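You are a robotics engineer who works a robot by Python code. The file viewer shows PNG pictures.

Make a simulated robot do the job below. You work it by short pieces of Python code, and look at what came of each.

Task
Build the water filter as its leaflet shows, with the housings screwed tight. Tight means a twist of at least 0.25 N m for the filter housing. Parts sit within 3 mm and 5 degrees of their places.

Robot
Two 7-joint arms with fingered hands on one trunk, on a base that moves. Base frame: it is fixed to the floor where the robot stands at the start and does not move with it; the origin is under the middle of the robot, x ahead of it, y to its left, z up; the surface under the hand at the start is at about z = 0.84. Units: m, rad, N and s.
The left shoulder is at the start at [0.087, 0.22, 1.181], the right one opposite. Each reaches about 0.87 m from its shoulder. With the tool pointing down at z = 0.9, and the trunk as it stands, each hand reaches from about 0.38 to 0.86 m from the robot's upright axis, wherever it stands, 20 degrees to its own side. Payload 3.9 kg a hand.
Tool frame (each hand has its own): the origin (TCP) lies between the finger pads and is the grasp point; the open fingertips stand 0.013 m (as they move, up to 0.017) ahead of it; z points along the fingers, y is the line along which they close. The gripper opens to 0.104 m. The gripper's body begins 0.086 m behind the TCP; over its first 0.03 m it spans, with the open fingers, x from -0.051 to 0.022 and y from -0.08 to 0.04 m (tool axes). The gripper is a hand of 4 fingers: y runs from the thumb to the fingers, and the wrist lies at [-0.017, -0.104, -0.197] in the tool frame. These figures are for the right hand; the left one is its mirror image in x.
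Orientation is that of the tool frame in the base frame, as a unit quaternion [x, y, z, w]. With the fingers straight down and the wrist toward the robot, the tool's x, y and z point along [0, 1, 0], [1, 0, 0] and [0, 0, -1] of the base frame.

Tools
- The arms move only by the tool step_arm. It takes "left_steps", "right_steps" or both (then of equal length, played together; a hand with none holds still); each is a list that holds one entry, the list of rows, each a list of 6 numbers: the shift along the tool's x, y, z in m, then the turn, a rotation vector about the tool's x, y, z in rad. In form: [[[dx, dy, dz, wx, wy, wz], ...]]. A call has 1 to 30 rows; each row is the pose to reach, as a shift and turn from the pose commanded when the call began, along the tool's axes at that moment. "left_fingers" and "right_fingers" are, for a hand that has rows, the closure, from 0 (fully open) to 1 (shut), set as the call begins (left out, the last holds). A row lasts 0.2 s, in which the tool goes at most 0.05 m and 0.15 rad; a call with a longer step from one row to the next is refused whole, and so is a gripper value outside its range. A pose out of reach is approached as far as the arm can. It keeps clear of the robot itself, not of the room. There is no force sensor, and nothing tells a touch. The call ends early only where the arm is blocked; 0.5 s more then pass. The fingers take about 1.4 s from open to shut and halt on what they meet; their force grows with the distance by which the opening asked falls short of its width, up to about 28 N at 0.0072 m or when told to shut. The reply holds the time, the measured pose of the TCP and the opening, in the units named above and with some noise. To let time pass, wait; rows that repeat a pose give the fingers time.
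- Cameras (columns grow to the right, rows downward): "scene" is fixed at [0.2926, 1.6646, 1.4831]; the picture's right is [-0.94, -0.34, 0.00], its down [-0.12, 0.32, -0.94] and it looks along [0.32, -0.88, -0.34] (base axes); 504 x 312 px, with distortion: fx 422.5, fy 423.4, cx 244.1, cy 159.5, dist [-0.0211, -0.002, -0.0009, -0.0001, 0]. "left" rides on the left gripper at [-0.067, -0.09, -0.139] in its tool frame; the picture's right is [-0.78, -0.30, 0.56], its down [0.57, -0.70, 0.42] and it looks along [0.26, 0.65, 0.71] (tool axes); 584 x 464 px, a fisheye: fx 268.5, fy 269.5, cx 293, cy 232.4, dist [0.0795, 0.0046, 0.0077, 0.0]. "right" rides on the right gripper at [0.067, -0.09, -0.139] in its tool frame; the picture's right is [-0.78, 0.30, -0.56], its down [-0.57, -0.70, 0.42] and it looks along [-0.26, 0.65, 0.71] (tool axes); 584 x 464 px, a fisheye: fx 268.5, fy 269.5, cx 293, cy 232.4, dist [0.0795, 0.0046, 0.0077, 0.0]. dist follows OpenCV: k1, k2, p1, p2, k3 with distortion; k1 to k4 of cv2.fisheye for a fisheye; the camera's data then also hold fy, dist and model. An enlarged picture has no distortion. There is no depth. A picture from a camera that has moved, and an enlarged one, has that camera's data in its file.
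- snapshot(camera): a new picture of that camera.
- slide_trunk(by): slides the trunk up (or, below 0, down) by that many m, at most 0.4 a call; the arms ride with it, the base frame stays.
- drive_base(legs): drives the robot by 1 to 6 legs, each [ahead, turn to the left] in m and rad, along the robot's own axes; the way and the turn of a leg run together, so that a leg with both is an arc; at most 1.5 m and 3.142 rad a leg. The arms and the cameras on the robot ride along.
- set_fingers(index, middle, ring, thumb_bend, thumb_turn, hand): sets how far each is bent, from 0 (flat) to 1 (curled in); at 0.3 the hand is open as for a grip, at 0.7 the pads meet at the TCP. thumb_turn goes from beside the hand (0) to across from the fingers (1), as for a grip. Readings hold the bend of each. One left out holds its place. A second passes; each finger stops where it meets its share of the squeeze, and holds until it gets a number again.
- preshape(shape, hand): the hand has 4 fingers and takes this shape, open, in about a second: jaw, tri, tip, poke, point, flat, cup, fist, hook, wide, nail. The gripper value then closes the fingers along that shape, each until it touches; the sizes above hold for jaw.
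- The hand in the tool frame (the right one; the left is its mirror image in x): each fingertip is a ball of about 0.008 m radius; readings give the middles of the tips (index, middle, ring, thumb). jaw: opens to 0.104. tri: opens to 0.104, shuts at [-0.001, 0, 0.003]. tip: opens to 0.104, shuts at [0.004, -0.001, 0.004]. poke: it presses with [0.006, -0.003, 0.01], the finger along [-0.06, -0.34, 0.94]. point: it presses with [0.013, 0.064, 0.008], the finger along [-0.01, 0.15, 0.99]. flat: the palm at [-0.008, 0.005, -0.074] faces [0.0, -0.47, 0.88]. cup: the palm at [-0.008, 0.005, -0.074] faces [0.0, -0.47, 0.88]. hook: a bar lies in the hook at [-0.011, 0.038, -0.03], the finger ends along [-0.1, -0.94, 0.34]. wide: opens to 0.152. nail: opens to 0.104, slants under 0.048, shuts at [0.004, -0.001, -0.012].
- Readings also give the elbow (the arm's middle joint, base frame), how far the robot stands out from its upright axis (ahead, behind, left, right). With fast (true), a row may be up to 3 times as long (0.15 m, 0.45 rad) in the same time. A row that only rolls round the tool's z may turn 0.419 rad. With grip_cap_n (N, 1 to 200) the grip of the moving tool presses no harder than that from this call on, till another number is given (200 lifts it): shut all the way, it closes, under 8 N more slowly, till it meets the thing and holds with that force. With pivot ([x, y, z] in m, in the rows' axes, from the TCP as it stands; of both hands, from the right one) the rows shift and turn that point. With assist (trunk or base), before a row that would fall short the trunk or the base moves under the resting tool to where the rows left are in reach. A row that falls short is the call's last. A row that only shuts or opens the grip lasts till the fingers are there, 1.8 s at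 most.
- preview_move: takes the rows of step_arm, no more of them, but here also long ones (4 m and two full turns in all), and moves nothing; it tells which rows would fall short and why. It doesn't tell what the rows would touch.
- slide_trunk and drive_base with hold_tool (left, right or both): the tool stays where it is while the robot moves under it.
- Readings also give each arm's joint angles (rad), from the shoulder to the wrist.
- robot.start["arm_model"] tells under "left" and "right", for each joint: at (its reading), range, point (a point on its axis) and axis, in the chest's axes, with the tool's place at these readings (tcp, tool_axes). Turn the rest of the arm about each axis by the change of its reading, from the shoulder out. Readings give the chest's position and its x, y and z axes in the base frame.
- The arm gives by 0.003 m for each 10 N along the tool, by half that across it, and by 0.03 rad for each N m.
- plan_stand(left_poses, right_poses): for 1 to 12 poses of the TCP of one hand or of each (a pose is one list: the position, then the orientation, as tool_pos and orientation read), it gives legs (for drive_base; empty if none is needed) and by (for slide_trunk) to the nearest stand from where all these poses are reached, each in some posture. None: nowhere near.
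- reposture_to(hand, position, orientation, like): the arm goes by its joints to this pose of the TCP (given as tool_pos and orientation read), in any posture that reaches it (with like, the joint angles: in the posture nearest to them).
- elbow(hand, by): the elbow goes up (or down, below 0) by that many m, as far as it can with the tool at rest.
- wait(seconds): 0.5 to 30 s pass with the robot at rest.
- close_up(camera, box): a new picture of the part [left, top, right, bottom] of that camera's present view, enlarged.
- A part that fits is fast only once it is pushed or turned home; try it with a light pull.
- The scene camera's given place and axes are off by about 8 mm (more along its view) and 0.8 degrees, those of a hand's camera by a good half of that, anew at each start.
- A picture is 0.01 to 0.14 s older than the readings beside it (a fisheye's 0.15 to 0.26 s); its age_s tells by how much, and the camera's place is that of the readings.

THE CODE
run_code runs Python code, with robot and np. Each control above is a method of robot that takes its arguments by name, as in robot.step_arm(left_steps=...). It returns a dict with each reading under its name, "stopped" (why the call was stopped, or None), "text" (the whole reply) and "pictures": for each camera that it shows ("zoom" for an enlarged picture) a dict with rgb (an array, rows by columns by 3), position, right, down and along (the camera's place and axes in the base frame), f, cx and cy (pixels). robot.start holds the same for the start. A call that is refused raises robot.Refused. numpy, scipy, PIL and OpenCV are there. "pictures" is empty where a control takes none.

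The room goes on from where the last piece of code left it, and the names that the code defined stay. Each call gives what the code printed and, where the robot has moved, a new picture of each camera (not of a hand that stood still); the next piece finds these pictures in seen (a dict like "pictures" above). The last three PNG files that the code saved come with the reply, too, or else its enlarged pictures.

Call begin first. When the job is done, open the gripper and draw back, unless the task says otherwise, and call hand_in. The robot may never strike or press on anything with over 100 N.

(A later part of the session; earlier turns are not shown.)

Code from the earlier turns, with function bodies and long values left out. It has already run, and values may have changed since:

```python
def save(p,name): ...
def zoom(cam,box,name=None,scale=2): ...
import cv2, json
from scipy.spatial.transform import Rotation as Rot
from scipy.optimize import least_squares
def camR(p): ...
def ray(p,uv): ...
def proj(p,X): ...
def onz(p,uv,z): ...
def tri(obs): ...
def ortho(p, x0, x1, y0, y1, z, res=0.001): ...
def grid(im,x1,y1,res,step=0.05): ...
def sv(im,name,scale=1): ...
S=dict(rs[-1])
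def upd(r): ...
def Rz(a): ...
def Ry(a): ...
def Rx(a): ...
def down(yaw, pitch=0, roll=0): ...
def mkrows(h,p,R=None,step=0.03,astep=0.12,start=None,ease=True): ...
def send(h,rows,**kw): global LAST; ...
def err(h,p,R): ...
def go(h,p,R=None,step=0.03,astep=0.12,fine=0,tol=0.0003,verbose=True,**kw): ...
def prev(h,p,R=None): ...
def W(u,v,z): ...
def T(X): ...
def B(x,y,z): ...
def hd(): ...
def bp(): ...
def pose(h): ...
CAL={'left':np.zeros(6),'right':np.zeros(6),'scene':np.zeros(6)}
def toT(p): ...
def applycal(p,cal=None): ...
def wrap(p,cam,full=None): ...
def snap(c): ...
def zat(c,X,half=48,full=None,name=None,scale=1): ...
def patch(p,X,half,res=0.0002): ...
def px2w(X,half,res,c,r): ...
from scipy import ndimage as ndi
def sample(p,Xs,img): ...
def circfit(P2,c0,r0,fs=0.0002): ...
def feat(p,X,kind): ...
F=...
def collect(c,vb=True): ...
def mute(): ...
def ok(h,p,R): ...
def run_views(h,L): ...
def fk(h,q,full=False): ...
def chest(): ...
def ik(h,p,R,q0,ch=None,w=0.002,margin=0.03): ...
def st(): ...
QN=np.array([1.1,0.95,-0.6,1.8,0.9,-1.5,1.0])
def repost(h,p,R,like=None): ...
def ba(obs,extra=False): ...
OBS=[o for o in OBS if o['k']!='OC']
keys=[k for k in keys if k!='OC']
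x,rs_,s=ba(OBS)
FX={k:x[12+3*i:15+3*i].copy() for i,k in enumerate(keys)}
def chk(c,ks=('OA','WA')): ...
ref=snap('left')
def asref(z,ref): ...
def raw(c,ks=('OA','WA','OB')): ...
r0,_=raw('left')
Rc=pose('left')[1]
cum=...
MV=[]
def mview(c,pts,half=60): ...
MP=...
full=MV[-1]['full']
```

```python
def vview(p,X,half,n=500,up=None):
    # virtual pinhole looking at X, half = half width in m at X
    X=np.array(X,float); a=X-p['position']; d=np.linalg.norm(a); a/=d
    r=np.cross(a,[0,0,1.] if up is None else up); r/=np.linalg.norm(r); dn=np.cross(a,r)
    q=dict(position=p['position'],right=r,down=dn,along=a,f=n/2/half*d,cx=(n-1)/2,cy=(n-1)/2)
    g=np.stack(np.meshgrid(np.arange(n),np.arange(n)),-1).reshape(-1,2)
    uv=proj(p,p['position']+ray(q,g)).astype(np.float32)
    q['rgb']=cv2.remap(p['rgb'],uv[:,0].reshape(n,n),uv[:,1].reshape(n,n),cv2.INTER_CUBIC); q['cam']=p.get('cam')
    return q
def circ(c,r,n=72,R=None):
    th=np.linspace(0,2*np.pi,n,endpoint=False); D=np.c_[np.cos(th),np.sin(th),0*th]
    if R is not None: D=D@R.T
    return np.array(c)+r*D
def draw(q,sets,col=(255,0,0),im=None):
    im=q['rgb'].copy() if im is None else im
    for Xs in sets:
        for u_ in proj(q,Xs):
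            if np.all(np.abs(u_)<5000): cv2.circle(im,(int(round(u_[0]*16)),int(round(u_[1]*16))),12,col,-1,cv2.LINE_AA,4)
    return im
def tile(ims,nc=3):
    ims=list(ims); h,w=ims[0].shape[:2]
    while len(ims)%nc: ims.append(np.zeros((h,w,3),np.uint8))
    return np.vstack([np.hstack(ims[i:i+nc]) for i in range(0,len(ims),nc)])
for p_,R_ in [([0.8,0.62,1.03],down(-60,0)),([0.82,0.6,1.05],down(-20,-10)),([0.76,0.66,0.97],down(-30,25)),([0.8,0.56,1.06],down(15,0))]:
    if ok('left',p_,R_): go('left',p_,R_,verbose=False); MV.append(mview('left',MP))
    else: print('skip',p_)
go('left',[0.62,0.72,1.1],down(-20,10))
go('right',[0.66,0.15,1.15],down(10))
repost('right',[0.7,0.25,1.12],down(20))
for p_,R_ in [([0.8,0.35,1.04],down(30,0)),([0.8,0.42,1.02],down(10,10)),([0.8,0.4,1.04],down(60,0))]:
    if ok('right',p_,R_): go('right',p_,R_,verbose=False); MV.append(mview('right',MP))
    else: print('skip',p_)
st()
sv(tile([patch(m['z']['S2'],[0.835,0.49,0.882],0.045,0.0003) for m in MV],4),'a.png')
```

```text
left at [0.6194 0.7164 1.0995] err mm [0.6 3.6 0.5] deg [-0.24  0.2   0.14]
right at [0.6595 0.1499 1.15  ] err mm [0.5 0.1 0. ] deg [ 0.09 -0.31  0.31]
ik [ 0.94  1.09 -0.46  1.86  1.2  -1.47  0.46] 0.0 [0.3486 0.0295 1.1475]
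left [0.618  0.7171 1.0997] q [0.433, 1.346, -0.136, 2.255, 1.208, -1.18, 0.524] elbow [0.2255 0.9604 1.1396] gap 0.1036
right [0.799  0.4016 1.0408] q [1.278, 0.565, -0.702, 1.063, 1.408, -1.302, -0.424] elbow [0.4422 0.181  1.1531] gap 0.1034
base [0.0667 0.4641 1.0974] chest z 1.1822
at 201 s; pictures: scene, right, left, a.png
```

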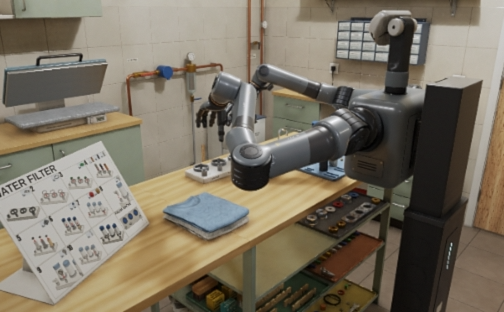

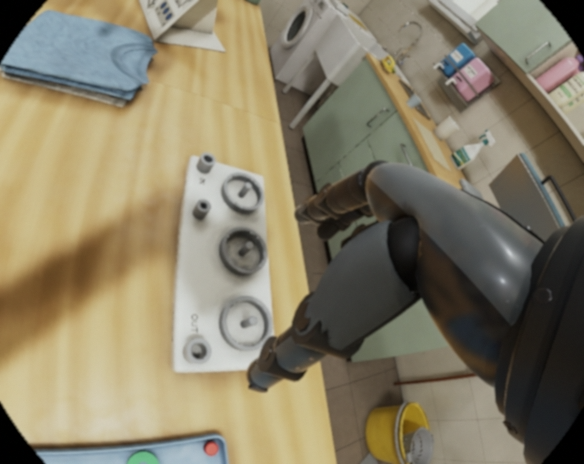

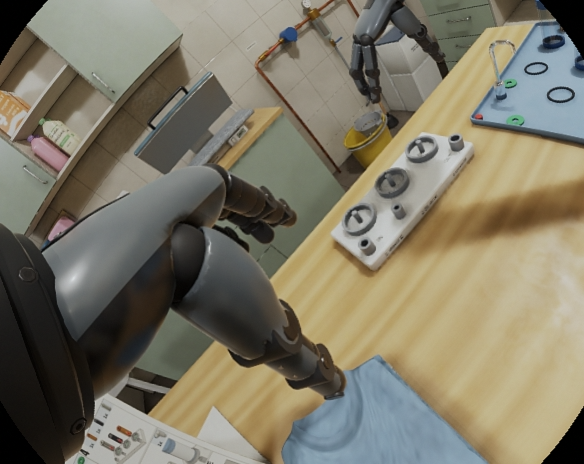

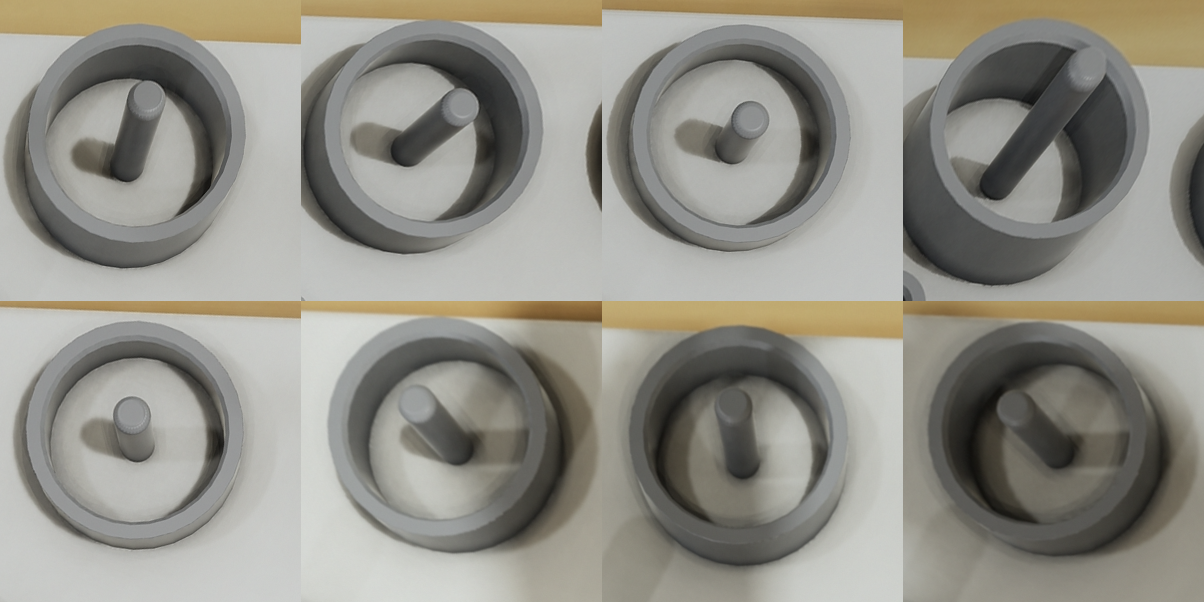

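```python
def gimg(p,sig=0.8):
    return [ndi.gaussian_filter(np.log(p['rgb'][...,i].astype(float)+25),sig) for i in range(3)]
def cfit(p,X,radii,search=0.005,band=0.0007,R=None,ang=None,free=True,G=None,cap=0.12):
    """concentric circles in the plane through X; returns centre, radii, rms, inlier share"""
    X=np.array(X,float); G=gimg(p) if G is None else G; R=np.eye(3) if R is None else R
    th=np.linspace(0,2*np.pi,120,endpoint=False) if ang is None else np.radians(ang)
    D2=np.c_[np.cos(th),np.sin(th)]; E=R[:,:2].T
    res=0.0001; half=max(radii)+search+0.002; g=np.arange(-half,half,res)
    PX=X+np.stack(np.meshgrid(g,g,indexing='ij'),-1)@E
    uv=proj(p,PX.reshape(-1,3)).astype(np.float32); n=len(g)
    I=np.stack([cv2.remap(a.astype(np.float32),uv[:,0].reshape(n,n),uv[:,1].reshape(n,n),cv2.INTER_LINEAR,borderMode=cv2.BORDER_REPLICATE) for a in G],-1)
    I=ndi.gaussian_filter(I,(1.5,1.5,0)); gx=np.gradient(I,axis=0)*5; gy=np.gradient(I,axis=1)*5
    def gr(P2,D):
        ij=np.clip(np.round((P2+half)/res).astype(int),0,n-1)
        return np.linalg.norm(gx[ij[...,0],ij[...,1]]*D[...,:1]+gy[ij[...,0],ij[...,1]]*D[...,1:],axis=-1)
    s=np.arange(-search,search+1e-9,0.0002); C=np.stack(np.meshgrid(s,s,indexing='ij'),-1).reshape(-1,1,2)
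    sc=sum(np.minimum(gr(C+D2*r,D2),cap).mean(1) for r in radii); c=C[np.argmax(sc),0]; rad=np.array(radii,float)
    for it in range(2):
        pts=[];idx=[]
        for k,r in enumerate(rad):
            rr=r+np.arange(-band,band+1e-9,0.00005); v=gr(c+D2[:,None]*rr[None,:,None],D2[:,None]); v=ndi.gaussian_filter1d(v,1.5,axis=1); j=v.argmax(1)
            good=(j>0)&(j<len(rr)-1)&(v.max(1)>0.015)
            pts.append(c+D2[good]*rr[j[good],None]); idx+= [k]*good.sum()
        pts=np.vstack(pts); idx=np.array(idx,int)
        if len(idx)<10: return None
        f=lambda x: np.r_[np.linalg.norm(pts-x[:2],axis=1)-x[2:][idx],(x[2:]-radii)*(0.3 if free else 30)]
        x=least_squares(f,np.r_[c,rad],loss='cauchy',f_scale=0.00015,x_scale=0.001).x; c=x[:2]; rad=x[2:]
    e=f(x)[:len(idx)]
    return X+c@E,rad,np.median(abs(e)),(abs(e)<0.0003).sum()/len(th)/len(rad)
MP={'S1':[0.841,0.593,0.885],'S2':[0.838,0.493,0.885],'S3':[0.835,0.393,0.885],'IN':[0.778,0.628,0.893],'G':[0.777,0.543,0.893],'OUT':[0.772,0.365,0.893]}
sv(tile([patch(MV[i]['z'][k],MP[k],0.03,0.0002) for k in('IN','G','OUT') for i in(0,1,5,7)],4),'a.png')
for k in('S1','S2','S3'):
    obs=[]
    for m in MV:
        f=cfit(m['z'][k],MP[k],[0.0325,0.0268],band=0.0009)
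        print(k,(f[0]*1000).round(1),(f[1]*1000).round(2),round(f[2]*1000,2),round(f[3],2))
        if f[3]>0.55: obs.append((m['z'][k],proj(m['z'][k],f[0])[0]))
    print(tri(obs))
```

```text
S1 [840.6 587.7 885. ] [32.68 26.72] 0.11 0.59
S1 [843.5 590.7 885. ] [32.27 26.38] 0.08 0.69
S1 [842.2 588.1 885. ] [32.73 27.31] 0.21 0.41
S1 [839.5 591.  885. ] [32.61 26.66] 0.11 0.48
S1 [843.9 587.5 885. ] [32.25 26.41] 0.09 0.67
S1 [843.9 587.4 885. ] [32.79 27.37] 0.25 0.32
S1 [841.6 587.5 885. ] [32.43 26.26] 0.1 0.7
S1 [843.4 587.3 885. ] [32.55 26.19] 0.1 0.63
(array([0.8449, 0.5894, 0.8808]), [0.0012545397104614573, 0.0005970614083486348, 0.0005724097435295152, 0.0006143670197111271, 0.0009744147291741844])
S2 [837.9 494.8 885. ] [32.29 26.26] 0.09 0.7
S2 [840.  497.1 885. ] [32.4  26.31] 0.09 0.68
S2 [838.9 494.1 885. ] [32.57 26.88] 0.14 0.65
S2 [837.7 497.3 885. ] [32.45 26.24] 0.19 0.56
S2 [840.4 494.5 885. ] [32.3  26.58] 0.09 0.63
S2 [840.9 492.9 885. ] [32.52 26.42] 0.09 0.62
S2 [838.  493.9 885. ] [32.44 26.55] 0.1 0.7
S2 [839.7 493.4 885. ] [32.45 26.47] 0.08 0.76
(array([0.8411, 0.4944, 0.8819]), [0.0007252344307865103, 0.0009922731459751754, 0.0014917297774688898, 0.00043075200152667306, 0.00048396730353635276, 0.0013442631808984766, 0.0009120258197944508, 0.00048602406215122145])
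S3 [830.3 397.5 885. ] [31.94 26.9 ] 0.29 0.23
S3 [839.7 398.6 885. ] [32.44 27.28] 0.26 0.23
S3 [835.6 398.5 885. ] [32.18 26.81] 0.29 0.28
S3 [831.6 398.4 885. ] [32.66 26.85] 0.33 0.18
S3 [830.6 398.1 885. ] [32.27 26.64] 0.43 0.18
S3 [831.6 397.6 885. ] [31.83 26.59] 0.12 0.4
S3 [834.6 398.8 885. ] [32.81 26.88] 0.29 0.31
S3 [830.5 398.1 885. ] [31.66 26.67] 0.17 0.39
Traceback (most recent call last):
  File "code27", line 39, in <module>
    print(tri(obs))
          ~~~^^^^^
  File "code5", line 43, in tri
    X=np.linalg.solve(A,b)
numpy.linalg.LinAlgError: Singular matrix
at 201 s; pictures: a.png
```

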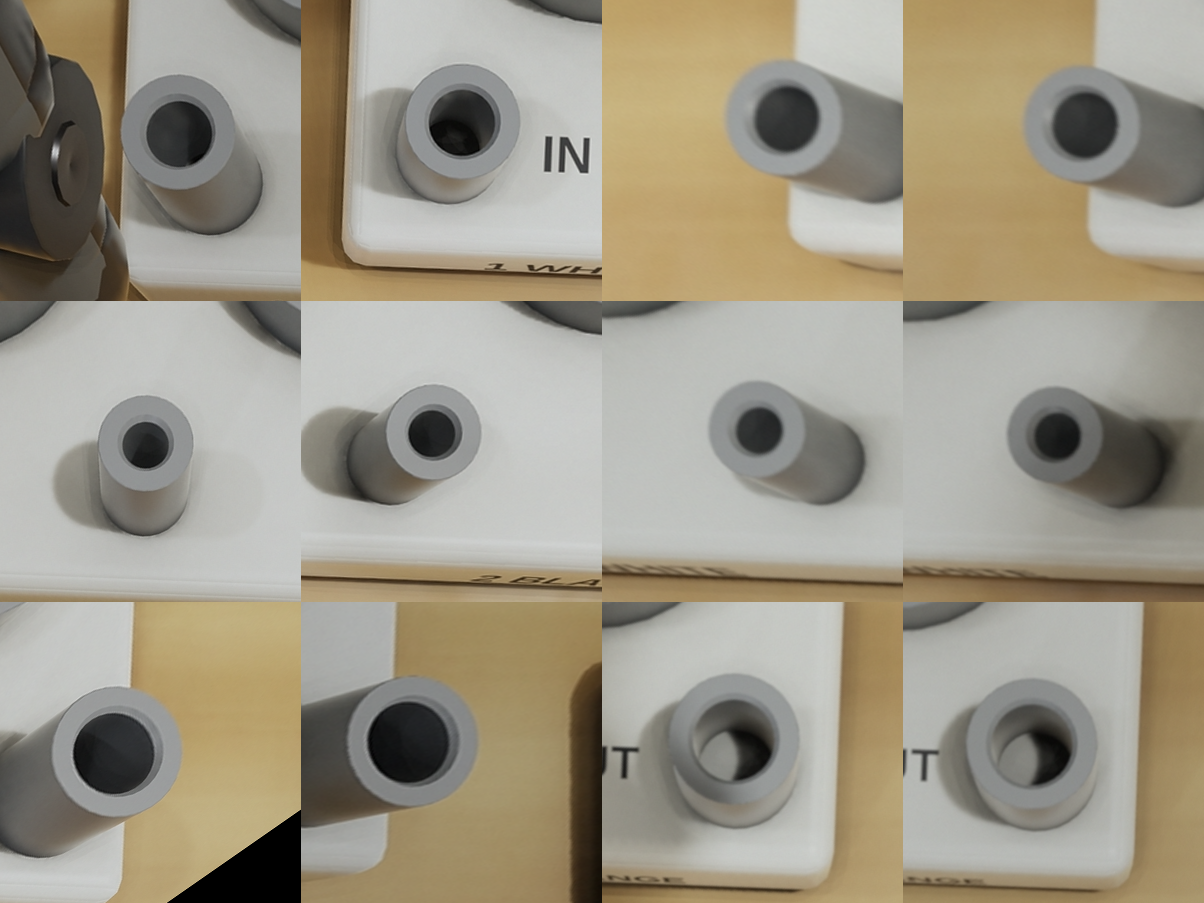

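```python
MP={'S1':[0.8445,0.5894,0.882],'S2':[0.8411,0.4944,0.882],'S3':[0.838,0.3994,0.882],'IN':[0.783,0.630,0.892],'G':[0.780,0.545,0.892],'OUT':[0.774,0.369,0.892]}
MR={'S1':[0.0328],'S2':[0.0328],'S3':[0.0328],'IN':[0.0115],'G':[0.0095],'OUT':[0.013]}
MO=[]
for k in MP:
    for i,m in enumerate(MV):
        z=m['z'][k]
        if z is None: continue
        rr=MR[k]+([0.0268] if k[0]=='S' else [MR[k][0]-0.0049])
        f=cfit(z,MP[k],rr,search=0.004,band=0.0009)
        X0=f[0]; f=cfit(z,X0,[f[1][0]],search=0.0004,band=0.0005)
        if f[3]>0.55: MO.append(dict(view=i,k=k,p=z,uv=proj(z,f[0])[0],r=f[1][0],X=f[0]))
    print(k,[(o['view'],round(o['r']*1000,2)) for o in MO if o['k']==k])
def multi(MO,sp=0.0006,sa=0.0015,so=0.00012):
    ks=sorted(set(o['k'] for o in MO)); vs=sorted(set(o['view'] for o in MO))
    def res(x):
        out=[]
        for o in MO:
            c=x[3*len(ks)+6*vs.index(o['view']):][:6]; X=x[3*ks.index(o['k']):][:3]
            d=Rot.from_rotvec(c[3:]).apply(o['d']); out.append(np.cross(X-o['p']['position']-c[:3],d)/so)
        return np.r_[np.ravel(out),x[3*len(ks):]/np.tile([sp]*3+[sa]*3,len(vs))]
    for o in MO: o['d']=ray(o['p'],o['uv'])[0]
    x0=np.r_[np.ravel([np.mean([o['X'] for o in MO if o['k']==k],0) for k in ks]),np.zeros(6*len(vs))]
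    s=least_squares(res,x0,loss='soft_l1',x_scale=0.001)
    e=res(s.x)[:3*len(MO)].reshape(-1,3)*so
    print('rms mm',np.sqrt((e**2).sum(1).mean())*1000)
    return {k:s.x[3*i:3*i+3] for i,k in enumerate(ks)},{v:s.x[3*len(ks)+6*i:][:6] for i,v in enumerate(vs)}
M,corr=multi(MO)
for k in M: print(k,M[k])
for v in corr: print(v,corr[v]*1000)
```

```text
S1 [(0, np.float64(32.61)), (1, np.float64(32.6)), (2, np.float64(32.51)), (3, np.float64(32.83)), (4, np.float64(32.55)), (5, np.float64(32.92)), (6, np.float64(32.81)), (7, np.float64(32.87))]
S2 [(0, np.float64(32.71)), (1, np.float64(32.74)), (2, np.float64(32.68)), (3, np.float64(33.01)), (4, np.float64(32.58)), (5, np.float64(32.84)), (6, np.float64(32.81)), (7, np.float64(32.79))]
S3 [(0, np.float64(32.83)), (1, np.float64(32.87)), (2, np.float64(32.79)), (3, np.float64(33.18)), (4, np.float64(32.69)), (5, np.float64(32.85)), (6, np.float64(32.78)), (7, np.float64(32.76))]
IN [(1, np.float64(11.53)), (3, np.float64(11.54))]
G [(0, np.float64(9.59)), (1, np.float64(9.59)), (2, np.float64(9.65)), (3, np.float64(9.58)), (4, np.float64(9.47)), (5, np.float64(9.68)), (6, np.float64(9.63)), (7, np.float64(9.59))]
OUT [(0, np.float64(13.11)), (1, np.float64(13.14)), (2, np.float64(13.06)), (3, np.float64(13.26)), (4, np.float64(13.04)), (5, np.float64(13.11)), (6, np.float64(13.08)), (7, np.float64(13.11))]
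rms mm 0.08042622981907857
G [0.7815 0.5443 0.8888]
IN [0.7848 0.6245 0.8886]
OUT [0.7746 0.3687 0.8893]
S1 [0.8451 0.5891 0.8811]
S2 [0.8415 0.4943 0.8812]
S3 [0.8378 0.3993 0.8815]
0 [ 0.2754  0.3442  0.5597  0.4223 -0.0754  0.2377]
1 [-0.3496 -0.5667 -0.216   0.3857 -0.4751 -0.8441]
2 [ 0.6498  1.119   0.7017  0.8128 -0.6407  0.2745]
3 [-0.1131 -0.2974 -0.4703  1.1439  0.5544  0.8211]
4 [-0.3683 -0.3628  1.7405 -0.5895  1.1831  0.6007]
5 [-0.5611  0.1754 -0.5441 -0.7932  1.3271  0.3039]
6 [ 0.7771  0.232  -0.205  -0.1911 -0.6397 -1.3717]
7 [-0.0292 -0.2404 -0.2914 -1.6413 -0.2776 -0.2956]
at 201 s; pictures: none, as the robot has not moved
```

```python
def hold(h,n=1): return [[0.0]*6]*n
def grip(h,c,n=1,**kw):
    return send(h,hold(h,n),fingers=float(c),**kw)
go('right',[0.66,0.36,1.0],down(30))
go('left',[0.62,0.62,1.02],down(-70,30))
r=upd(robot.preshape(shape='nail',hand='right')); 
ims=[]
for c in [0,0.3,0.4,0.5,0.6,0.7,0.8,0.9,1.0]:
    grip('right',c); print(c,S['right_finger_gap'],S['right_bend'],np.array(S['right_fingertips']).round(4).tolist())
    if c in(0.4,0.5,0.6,0.7,0.9,1.0):
        X=pose('right')[0]; z=zat('left',X,60); ims.append(vview(z,X,0.055,400)['rgb'])
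sv(tile(ims,3),'a.png')
```

```text
right at [0.6614 0.3595 0.9969] err mm [-1.4  0.5  3.1] deg [-0.04 -0.11  0.01]
left at [0.6227 0.6218 1.0213] err mm [-2.7 -1.8 -1.3] deg [ 0.15  0.36 -0.25]
0 0.0982 [0.32, 0.93, 0.95, 0.3, 0.98] [[0.0114, 0.058, 0.0029], [-0.011, -0.0029, -0.046], [-0.0291, -0.0069, -0.0529], [0.0005, -0.0601, 0.0012]]
0.3 0.0719 [0.47, 0.93, 0.96, 0.43, 0.99] [[0.0107, 0.0365, 0.005], [-0.0111, -0.0039, -0.0471], [-0.0304, -0.0065, -0.0552], [0.0001, -0.0401, 0.0028]]
0.4 0.065 [0.54, 0.94, 0.96, 0.43, 1.0] [[0.0103, 0.0321, -0.0011], [-0.0111, -0.0039, -0.0471], [-0.0304, -0.0065, -0.0552], [0.0002, -0.0337, -0.0019]]
0.5 0.0528 [0.57, 0.93, 0.95, 0.4, 1.0] [[0.0099, 0.0334, -0.0085], [-0.0107, -0.0033, -0.0445], [-0.0303, -0.0072, -0.0535], [0.0011, -0.0334, -0.0098]]
0.6 0.0409 [0.64, 0.93, 0.95, 0.42, 1.0] [[0.0104, 0.0265, -0.0108], [-0.0111, -0.0032, -0.0454], [-0.0303, -0.0072, -0.0535], [0.0007, -0.0293, -0.0127]]
0.7 0.03 [0.7, 0.93, 0.95, 0.5, 1.0] [[0.0083, 0.0219, -0.012], [-0.0111, -0.0032, -0.0454], [-0.0303, -0.0072, -0.0535], [0.0014, -0.023, -0.0124]]
0.8 0.0211 [0.72, 0.93, 0.95, 0.5, 1.0] [[0.0094, 0.0173, -0.0111], [-0.0114, -0.0038, -0.0459], [-0.0303, -0.0072, -0.0535], [-0.0009, -0.0185, -0.0129]]
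0.9 0.0083 [0.74, 0.93, 0.95, 0.5, 1.0] [[0.0086, 0.011, -0.0122], [-0.0114, -0.0038, -0.0459], [-0.0302, -0.0069, -0.0546], [0.001, -0.0132, -0.014]]
1.0 0.0003 [0.77, 0.93, 0.95, 0.55, 1.0] [[0.0068, 0.003, -0.0127], [-0.011, -0.0019, -0.0463], [-0.0302, -0.0069, -0.0546], [-0.0006, -0.0075, -0.0132]]
at 215 s; pictures: scene, right, left, a.png
```

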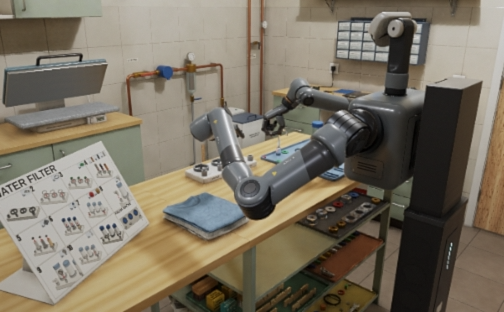

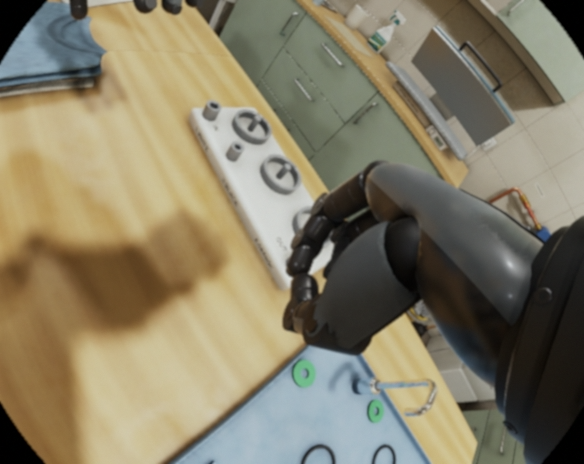

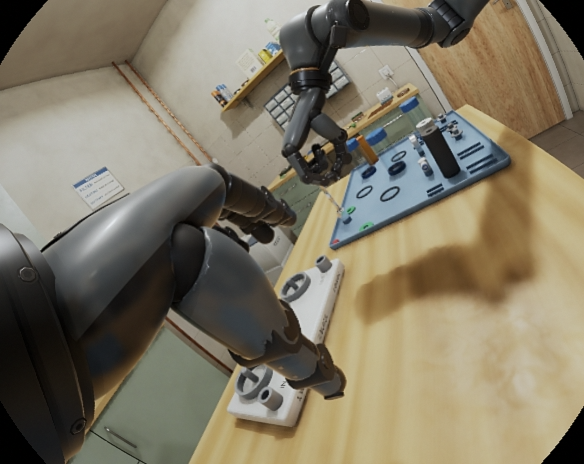

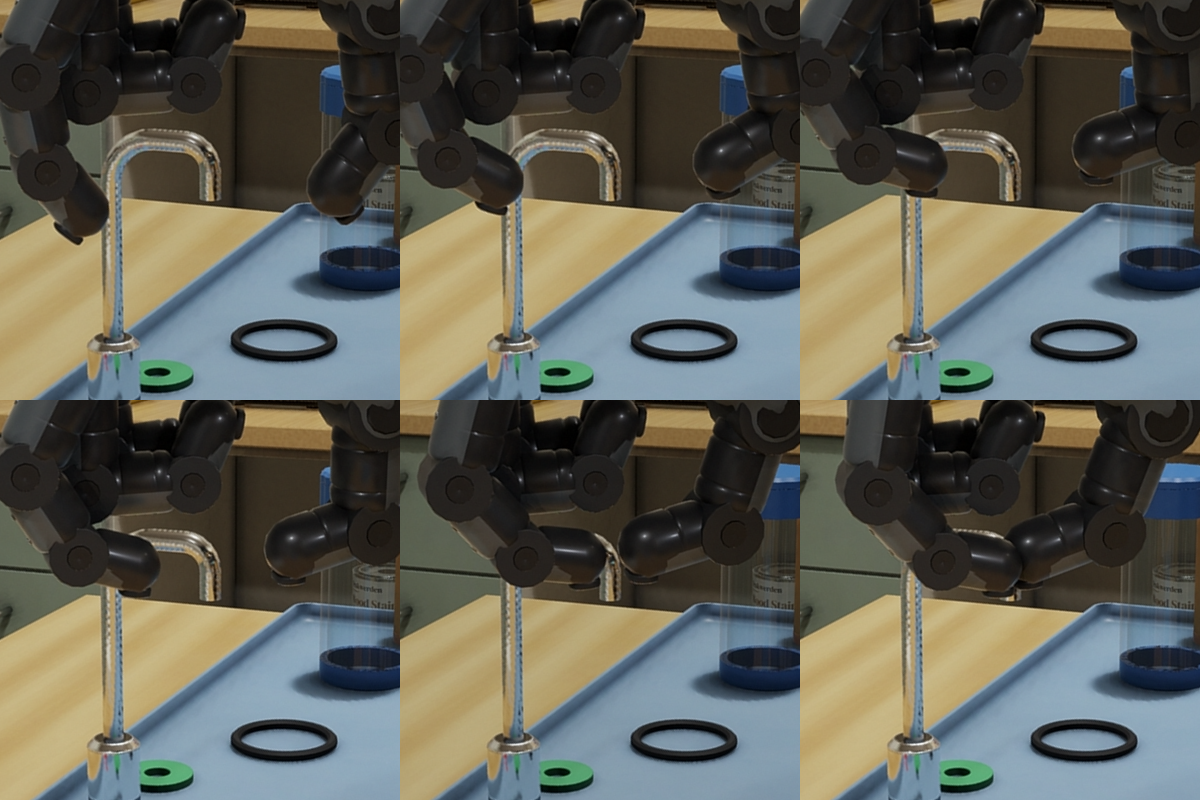

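```python
grip('right',0.5)
PP={'black':[0.508,0.186,0.89],'white':[0.509,0.12,0.89],'orange':[0.725,-0.16,0.89],'H1':[0.635,0.025,0.9],'H2':[0.738,-0.072,0.9],'H3':[0.521,-0.12,0.9],
'C1':[0.455,0.04,0.86],'C2':[0.456,-0.02,0.86],'C3':[0.458,-0.153,0.86],'red':[0.795,0.262,0.85],'brass':[0.517,0.036,0.85],'elbow':[0.557,0.15,0.86],'gauge':[0.561,0.0,0.87],'faucet':[0.77,0.174,0.9],'OC':[0.626,-0.076,0.845]}
PV=[]
go('right',[0.62,0.2,1.1],down(10)); 
go('left',[0.6,0.42,0.97],down(-80,30)); PV.append(mview('left',PP,60))
go('left',[0.6,0.62,1.08],down(-40,20))
go('right',[0.62,0.05,1.08],down(-5)); PV.append(mview('right',PP,60))
go('right',[0.66,-0.15,1.08],down(-20)); PV.append(mview('right',PP,60))
go('right',[0.54,-0.12,1.1],down(0)); PV.append(mview('right',PP,60))
go('right',[0.7,0.0,1.1],down(40)); PV.append(mview('right',PP,60))
st()
z=PV[0]['z']
sv(tile([vview(z[k],PP[k],0.08,400)['rgb'] for k in('black','H1','faucet')]+[vview(z[k],PP[k],0.04,400)['rgb'] for k in('elbow','red','gauge')],3),'a.png')
sv(grid(ortho(PV[3]['full'],0.38,0.85,-0.25,0.3,0.843,0.0005),0.85,0.3,0.0005),'b.png')
```

```text
right at [0.6176 0.198  1.1027] err mm [ 2.4  2.  -2.7] deg [-0.15  0.21  0.31]
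left at [0.5981 0.4193 0.971 ] err mm [ 1.9  0.7 -1. ] deg [-0.33 -0.15  0.07]
left at [0.6019 0.6205 1.0813] err mm [-1.9 -0.5 -1.3] deg [ 0.48 -0.07 -0.09]
right at [0.6185 0.0506 1.0786] err mm [ 1.5 -0.6  1.4] deg [0.07 0.09 0.06]
right at [ 0.6605 -0.1488  1.0804] err mm [-0.5 -1.2 -0.4] deg [-0.08  0.08 -0.27]
right at [ 0.541  -0.1208  1.0996] err mm [-1.   0.8  0.4] deg [-0.13 -0.19  0.33]
right at [ 0.7001 -0.0007  1.0998] err mm [-0.1  0.7  0.2] deg [-0.22  0.05 -0.17]
left [0.6027 0.6193 1.0805] q [0.386, 1.098, -0.173, 2.344, 1.161, -1.051, 0.274] elbow [0.2384 0.9379 1.0697] gap 0.1036
right [ 0.7014 -0.001   1.0995] q [0.855, 1.236, -0.227, 1.225, 1.606, -1.536, -0.595] elbow [0.3135 0.0015 1.1631] gap 0.0515
base [0.0668 0.4641 1.0974] chest z 1.1818
at 231 s; pictures: scene, right, left, a.png, b.png
```

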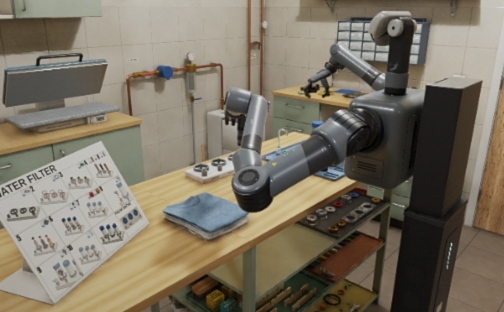

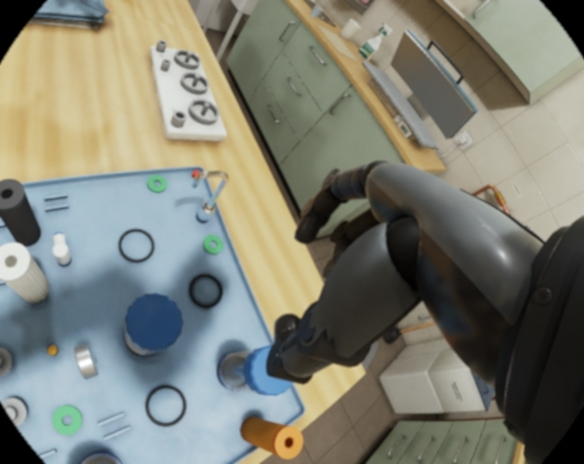

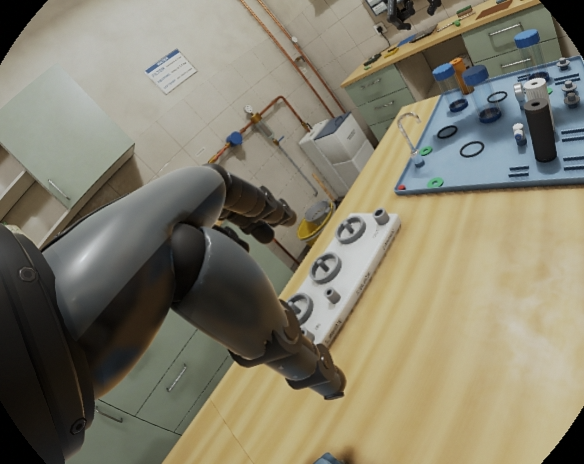

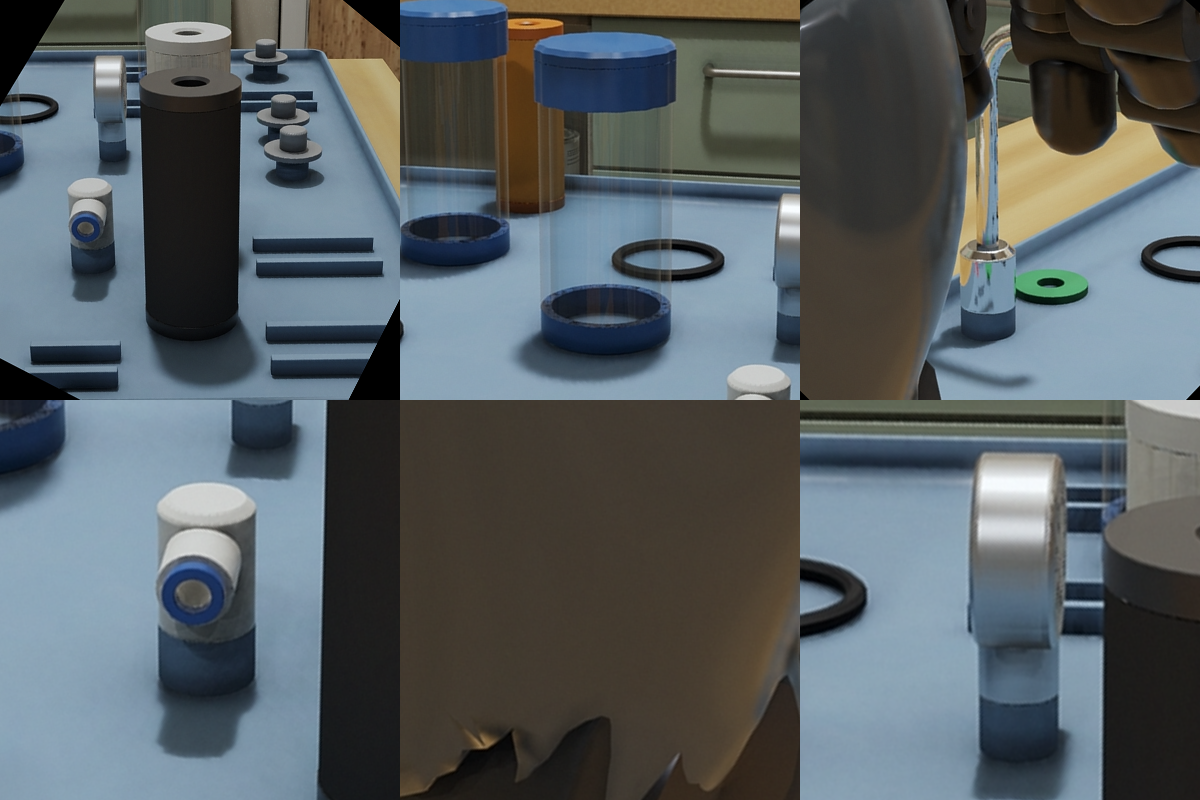

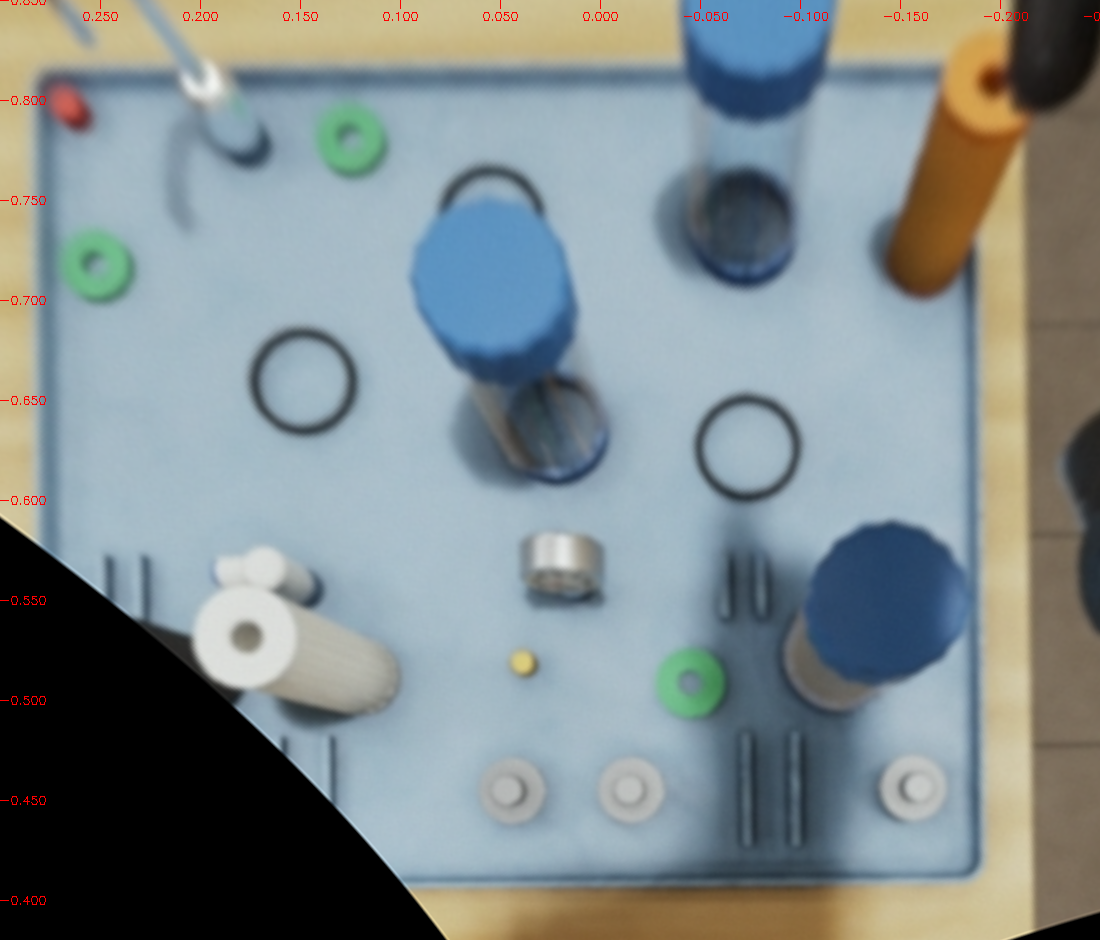

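```python
def zon(p,uv,xy):
    d=ray(p,uv)[0]; t=((np.array(xy[:2])-p['position'][:2])@d[:2])/(d[:2]@d[:2]); return p['position']+d*t
z=PV[0]['z']
q=vview(z['black'],PP['black'],0.08,400); print('black',zon(q,[190,82],PP['black']),zon(q,[192,318],PP['black']),'white',zon(q,[188,33],PP['white']),'cap',zon(q,[293,130],PP['C1']),zon(q,[293,150],PP['C1']),'gauge',zon(q,[109,55],PP['gauge']),'elbow',zon(q,[90,186],PP['elbow']))
q=vview(z['H1'],PP['H1'],0.08,400); print('H1',zon(q,[205,43],PP['H1']),zon(q,[205,332],PP['H1']))
```

```text
black [0.5116 0.186  0.9386] [0.5112 0.186  0.8357] white [0.5122 0.12   0.9418] cap [0.455  0.04   0.8688] [0.4546 0.04   0.8573] gauge [ 0.5571 -0.0003  0.9005] elbow [0.5554 0.1498 0.8813]
H1 [0.6329 0.0245 0.9629] [0.6328 0.0245 0.8437]
at 231 s; pictures: none, as the robot has not moved
```

```python
TOP={'black':([0.511,0.186,0.942],[0.0185,0.007]),'white':([0.511,0.119,0.942],[0.0185,0.007]),'orange':([0.72,-0.16,0.942],[0.0185,0.007]),
'H1':([0.635,0.023,0.962],[0.026]),'H2':([0.735,-0.072,0.962],[0.026]),'H3':([0.521,-0.118,0.962],[0.026]),
'C1':([0.455,0.04,0.858],[0.016]),'C2':([0.456,-0.018,0.858],[0.016]),'C3':([0.457,-0.155,0.858],[0.016]),'OC':([0.626,-0.074,0.845],[0.0263,0.0225])}
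ims=[];PO=[]
for k,(X,rr) in TOP.items():
    for i,m in enumerate(PV):
        z=m['z'][k]
        if z is None or (i==0 and k[0]!='x'): continue
        f=cfit(z,X,rr,search=0.006,band=0.001)
        if f is None: continue
        print(k,i,(f[0]*1000).round(1),(f[1]*1000).round(1),round(f[3],2))
        if f[3]>0.5: PO.append(dict(view=i,k=k,p=z,uv=proj(z,f[0])[0],X=f[0]))
        if k in('black','orange','H1','H2','C1'): ims.append(patch(z,X,0.036,0.0003))
sv(tile(ims,5),'a.png')
```

```text
black 1 [513.9 182.5 942. ] [18.9  7.2] 0.23
black 4 [511.  191.9 942. ] [18.7  6.3] 0.35
white 1 [511.3 118.  942. ] [19.1  5.9] 0.93
white 3 [511.2 118.3 942. ] [19.1  6.3] 0.67
white 4 [510.6 118.3 942. ] [19.1  6. ] 0.7
orange 1 [ 722.5 -162.3  942. ] [18.5  6.5] 0.05
orange 2 [ 718.1 -162.7  942. ] [19.   6.4] 0.7
orange 3 [ 719.1 -162.7  942. ] [19.   6.4] 0.55
orange 4 [ 718.9 -163.2  942. ] [19.1  6.5] 0.69
H1 1 [634.2  20.2 962. ] [26.3] 0.44
H1 2 [632.8  22.5 962. ] [26.4] 0.49
H1 3 [634.2  21.4 962. ] [26.1] 0.42
H1 4 [633.5  21.4 962. ] [26.4] 0.41
H2 1 [731.2 -70.9 962. ] [26.1] 0.18
H2 2 [731.6 -73.2 962. ] [26.3] 0.49
H2 3 [732.7 -73.4 962. ] [25.9] 0.46
H2 4 [732.2 -74.1 962. ] [26.2] 0.35
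H3 1 [ 520.5 -119.9  962. ] [26.] 0.4
H3 2 [ 524.7 -114.   962. ] [26.] 0.38
H3 3 [ 516.  -114.9  962. ] [26.3] 0.35
C1 1 [454.7  40.1 858. ] [15.9] 0.88
C1 3 [454.3  39.8 858. ] [15.8] 1.0
C2 3 [454.8 -17.4 858. ] [15.8] 1.0
C2 4 [454.4 -17.4 858. ] [16.] 0.77
C3 3 [ 455.9 -153.5  858. ] [15.9] 0.93
OC 1 [624.6 -73.  845. ] [26.2 22.7] 0.32
OC 2 [624.5 -74.9 845. ] [26.8 22.8] 0.47
OC 3 [626.6 -74.9 845. ] [26.  23.1] 0.7
OC 4 [624.8 -74.9 845. ] [26.8 22. ] 0.96
Traceback (most recent call last):
  File "code32", line 15, in <module>
    sv(tile(ims,5),'a.png')
       ~~~~^^^^^^^
  File "code26", line 24, in tile
    return np.vstack([np.hstack(ims[i:i+nc]) for i in range(0,len(ims),nc)])
                      ~~~~~~~~~^^^^^^^^^^^^^
ValueError: all the input array dimensions except for the concatenation axis must match exactly, but along dimension 0, the array at index 0 has size 241 and the array at index 4 has size 240
at 231 s; pictures: none, as the robot has not moved
```

```python
def ortho(p,x0,x1,y0,y1,z,res=0.001):
    xs=x1-res*np.arange(int(round((x1-x0)/res))); ys=y1-res*np.arange(int(round((y1-y0)/res)))
    X,Y=np.meshgrid(xs,ys,indexing='ij')
    uv=proj(p,np.c_[X.ravel(),Y.ravel(),np.full(X.size,z)]).astype(np.float32)
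    return cv2.remap(p['rgb'],uv[:,0].reshape(X.shape),uv[:,1].reshape(X.shape),cv2.INTER_CUBIC)
OB={'black':[(0.511,0.186,0.019,0.942)],'white':[(0.511,0.118,0.019,0.942)],'orange':[(0.719,-0.163,0.019,0.942)],
'H1':[(0.6337,0.0215,0.028,0.965)],'H2':[(0.732,-0.0735,0.028,0.965)],'H3':[(0.521,-0.118,0.028,0.965)],
'C1':[(0.4545,0.04,0.016,0.87)],'C2':[(0.4546,-0.0174,0.016,0.87)],'C3':[(0.456,-0.1535,0.016,0.87)],
'elbow':[(0.555,0.15,0.01,0.883),(0.555,0.165,0.009,0.878)],'gauge':[(0.559,0.009,0.011,0.901),(0.559,-0.009,0.011,0.901)],
'faucet':[(0.775,0.174,0.011,0.875),(0.775,0.174,0.005,0.965),(0.76,0.174,0.005,0.965),(0.745,0.174,0.005,0.965),(0.732,0.174,0.005,0.965)],'red':[(0.795,0.262,0.007,0.856)],'brass':[(0.517,0.037,0.006,0.856)]}
for k in('S1','S2','S3'): OB[k]=[(M[k][0],M[k][1],0.033,0.8813),(M[k][0],M[k][1],0.0055,0.892)]
for k in('IN','G','OUT'): OB[k]=[(M[k][0],M[k][1],MR[k][0],0.889)]
def boxp(x,y,z,s=0.006):
    g=[np.linspace(a,b,int(np.ceil((b-a)/s))+1) for a,b in(x,y,z)]
    Pn=np.stack(np.meshgrid(*g,indexing='ij'),-1); m=np.ones(Pn.shape[:3],bool); m[1:-1,1:-1,1:-1]=False
    return np.c_[Pn[m],np.zeros(m.sum())]
def caps(a,b,r,n=8): return np.c_[np.linspace(a,b,n),np.full(n,r)]
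body=np.vstack([boxp((-0.051,0.025),(-0.08,0.04),(-0.129,-0.086)),caps([-0.015,-0.04,-0.13],[-0.017,-0.104,-0.197],0.045),caps([0.067,-0.09,-0.139],[0.05,-0.11,-0.17],0.028,3)])
HM={'nail':np.vstack([body,boxp((-0.051,0.025),(-0.069,0.066),(-0.086,-0.02)),boxp((-0.009,0.02),(-0.058,0.052),(-0.02,0.0))]),
    'jaw':np.vstack([body,boxp((-0.047,0.024),(0.03,0.075),(-0.086,0.012)),boxp((-0.013,0.016),(-0.069,-0.03),(-0.086,0.012))])}
def clear(h,p,R,shape,skip=(),hm=None):
    Hm=(HM[shape] if hm is None else hm).copy()
    if h=='left': Hm[:,0]*=-1
    Pw=Hm[:,:3]@R.T+p; best=(9,None)
    for k,L in OB.items():
        if k in skip: continue
        for (u,v,r,zt) in L:
            dr=np.hypot(Pw[:,0]-u,Pw[:,1]-v)-r; dz=Pw[:,2]-zt
            d=np.where((dr>0)&(dz>0),np.hypot(dr,dz),np.maximum(dr,dz))-Hm[:,3]
            if d.min()<best[0]: best=(round(float(d.min()),4),k)
    return best
def scan(h,X,shape,off,skip=(),yaws=range(-75,106,15),pitch=0):
    for y in yaws:
        R=down(y,pitch); p=np.array(X)-R@off; q,e,el=ik(h,p,R,QN)
        print(y,clear(h,p,R,shape,skip),'ik',round(e,3),q.round(1),'el z',el[2].round(2))
FX['OC']=np.array([0.6252,-0.0748,0.844])
for k in('OA','OB','OC'):
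    print(k); scan('right',FX[k],'nail',np.array([0.005,0,-0.002]),yaws=range(-60,91,15))
print('S1'); scan('right',M['S1'],'nail',np.array([0.005,0,-0.002]),yaws=range(0,61,15))
```

```text
OA
-60 (0.0128, 'H1') ik 0.0 [ 0.5  1.  -0.8  1.8  0.4 -1.7  1.8] el z 1.04
-45 (0.0062, 'elbow') ik 0.0 [ 0.5  1.  -0.8  1.9  0.4 -1.5  1.6] el z 1.05
-30 (0.0126, 'elbow') ik 0.0 [ 0.4  1.1 -0.7  1.9  0.4 -1.3  1.4] el z 1.06
-15 (0.0208, 'faucet') ik 0.0 [ 0.4  1.2 -0.7  1.9  0.5 -1.1  1.2] el z 1.07
0 (0.0056, 'faucet') ik 0.0 [ 0.3  1.2 -0.7  1.9  0.7 -0.9  0.9] el z 1.09
15 (0.0071, 'faucet') ik 0.0 [ 0.4  1.3 -0.7  1.9  0.9 -0.8  0.5] el z 1.1
30 (0.0066, 'faucet') ik 0.0 [ 0.4  1.2 -0.6  1.8  1.2 -0.8  0. ] el z 1.09
45 (0.0004, 'faucet') ik 0.0 [ 0.3  1.  -0.4  1.7  1.4 -1.  -0.5] el z 1.05
60 (-0.0043, 'faucet') ik 0.0 [ 0.4  0.9 -0.3  1.5  1.5 -1.2 -0.8] el z 1.03
75 (0.0032, 'faucet') ik 0.0 [ 0.5  0.9 -0.3  1.4  1.5 -1.4 -1.1] el z 1.03
90 (-0.0004, 'H1') ik 0.0 [ 0.6  0.8 -0.3  1.2  1.5 -1.6 -1.4] el z 1.04
OB
-60 (-0.0098, 'faucet') ik 0.0 [ 0.7  0.9 -0.8  1.4  0.5 -1.4  1.6] el z 1.06
-45 (-0.0063, 'faucet') ik 0.0 [ 0.6  1.  -0.8  1.5  0.5 -1.3  1.4] el z 1.07
-30 (-0.0043, 'H1') ik 0.0 [ 0.6  1.1 -0.7  1.5  0.6 -1.1  1.1] el z 1.07
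-15 (-0.0147, 'H1') ik 0.0 [ 0.5  1.1 -0.7  1.5  0.7 -0.9  0.8] el z 1.08
0 (-0.0116, 'H1') ik 0.0 [ 0.5  1.1 -0.7  1.4  1.  -0.8  0.4] el z 1.08
15 (-0.0076, 'H1') ik 0.0 [ 0.5  1.1 -0.5  1.4  1.2 -0.9 -0. ] el z 1.07
30 (-0.0072, 'H1') ik 0.0 [ 0.6  0.9 -0.4  1.2  1.3 -1.  -0.5] el z 1.06
45 (-0.0113, 'H1') ik 0.0 [ 0.7  0.9 -0.3  1.   1.4 -1.2 -0.9] el z 1.06
60 (-0.0113, 'H1') ik 0.0 [ 0.9  0.8 -0.3  0.6  1.4 -1.4 -1.3] el z 1.1
75 (-0.0042, 'H1') ik 0.017 [ 1.1  0.7 -0.5  0.4  1.6 -1.5 -1.6] el z 1.13
90 (0.007, 'H2') ik 0.036 [ 1.1  0.7 -0.5  0.4  1.6 -1.6 -1.8] el z 1.13
OC
-60 (-0.012, 'H1') ik 0.0 [ 0.2  1.3 -0.5  1.7  0.6 -1.3  1.6] el z 1.09
-45 (-0.0118, 'H1') ik 0.0 [ 0.1  1.4 -0.5  1.7  0.6 -1.   1.4] el z 1.11
-30 (0.0019, 'H3') ik 0.0 [ 0.1  1.5 -0.5  1.7  0.8 -0.8  1.1] el z 1.14
-15 (-0.0122, 'H3') ik 0.0 [ 0.2  1.6 -0.7  1.7  1.  -0.5  0.8] el z 1.18
0 (-0.0101, 'H3') ik 0.0 [ 0.1  1.4 -0.3  1.6  1.3 -0.7  0.2] el z 1.13
15 (-0.0082, 'H3') ik 0.0 [ 0.1  1.1 -0.   1.5  1.3 -1.  -0.4] el z 1.06
30 (-0.0008, 'H2') ik 0.0 [ 0.2  1.   0.1  1.3  1.4 -1.2 -0.8] el z 1.04
45 (-0.012, 'H3') ik 0.0 [ 0.4  1.   0.   1.1  1.5 -1.4 -1.1] el z 1.05
60 (-0.012, 'H3') ik 0.0 [ 0.6  1.  -0.1  0.9  1.5 -1.5 -1.4] el z 1.07
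75 (-0.0106, 'H3') ik 0.002 [ 0.9  0.9 -0.3  0.4  1.5 -1.7 -1.8] el z 1.12
90 (0.0023, 'H1') ik 0.017 [ 0.9  0.9 -0.4  0.4  1.6 -1.7 -2. ] el z 1.12
S1
0 (-0.0031, 'S1') ik 0.026 [ 1.5 -0.1 -1.9  0.4  1.5 -0.8  1.1] el z 1.14
15 (-0.0031, 'S1') ik 0.023 [ 1.5 -0.1 -1.8  0.4  1.5 -0.7  0.7] el z 1.14
30 (-0.0031, 'S1') ik 0.026 [ 1.5 -0.  -1.5  0.4  1.5 -0.7  0.3] el z 1.14
45 (-0.0031, 'S1') ik 0.037 [ 1.5 -0.  -1.3  0.4  1.6 -0.7 -0.2] el z 1.14
60 (-0.0031, 'S1') ik 0.052 [ 1.4  0.  -1.1  0.4  1.6 -0.8 -0.6] el z 1.14
at 231 s; pictures: none, as the robot has not moved
```

```python
print(prev('left',[0.42,0.72,1.1],down(-100))[:100])
go('left',[0.5,0.72,1.1],down(-70)); go('left',[0.40,0.70,1.1],down(-100))
p=snap('left'); print(p['position'])
z=zat('left',[0.3,0.45,0.2],110,p)
sv(np.hstack([grid(ortho(z,0.0,0.5,0.1,0.8,0.25,0.001),0.5,0.8,0.001),grid(ortho(p,0.0,0.5,0.4,0.9,0.84,0.001),0.5,0.9,0.001)]),'a.png')
st()
```

```text
every row is in reach
left fingertips at the last pose, as now bent (base frame): [[0.629, 0.452, 1.
left at [0.501  0.7219 1.0985] err mm [-1.  -1.9  1.5] deg [0.45 0.43 0.28]
left at [0.3995 0.7002 1.0996] err mm [ 0.5 -0.2  0.4] deg [-0.54 -0.29 -0.15]
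[0.3534 0.7937 1.234 ]
left [0.3995 0.7002 1.0996] q [0.195, 1.244, 0.421, 2.374, 2.281, -1.752, -0.654] elbow [0.1874 0.9669 1.1118] gap 0.1037
right [ 0.7016 -0.001   1.0993] q [0.855, 1.236, -0.227, 1.223, 1.606, -1.536, -0.595] elbow [0.3135 0.0015 1.1631] gap 0.0515
base [0.0667 0.4641 1.0974] chest z 1.1799
at 234 s; pictures: scene, left, a.png
```

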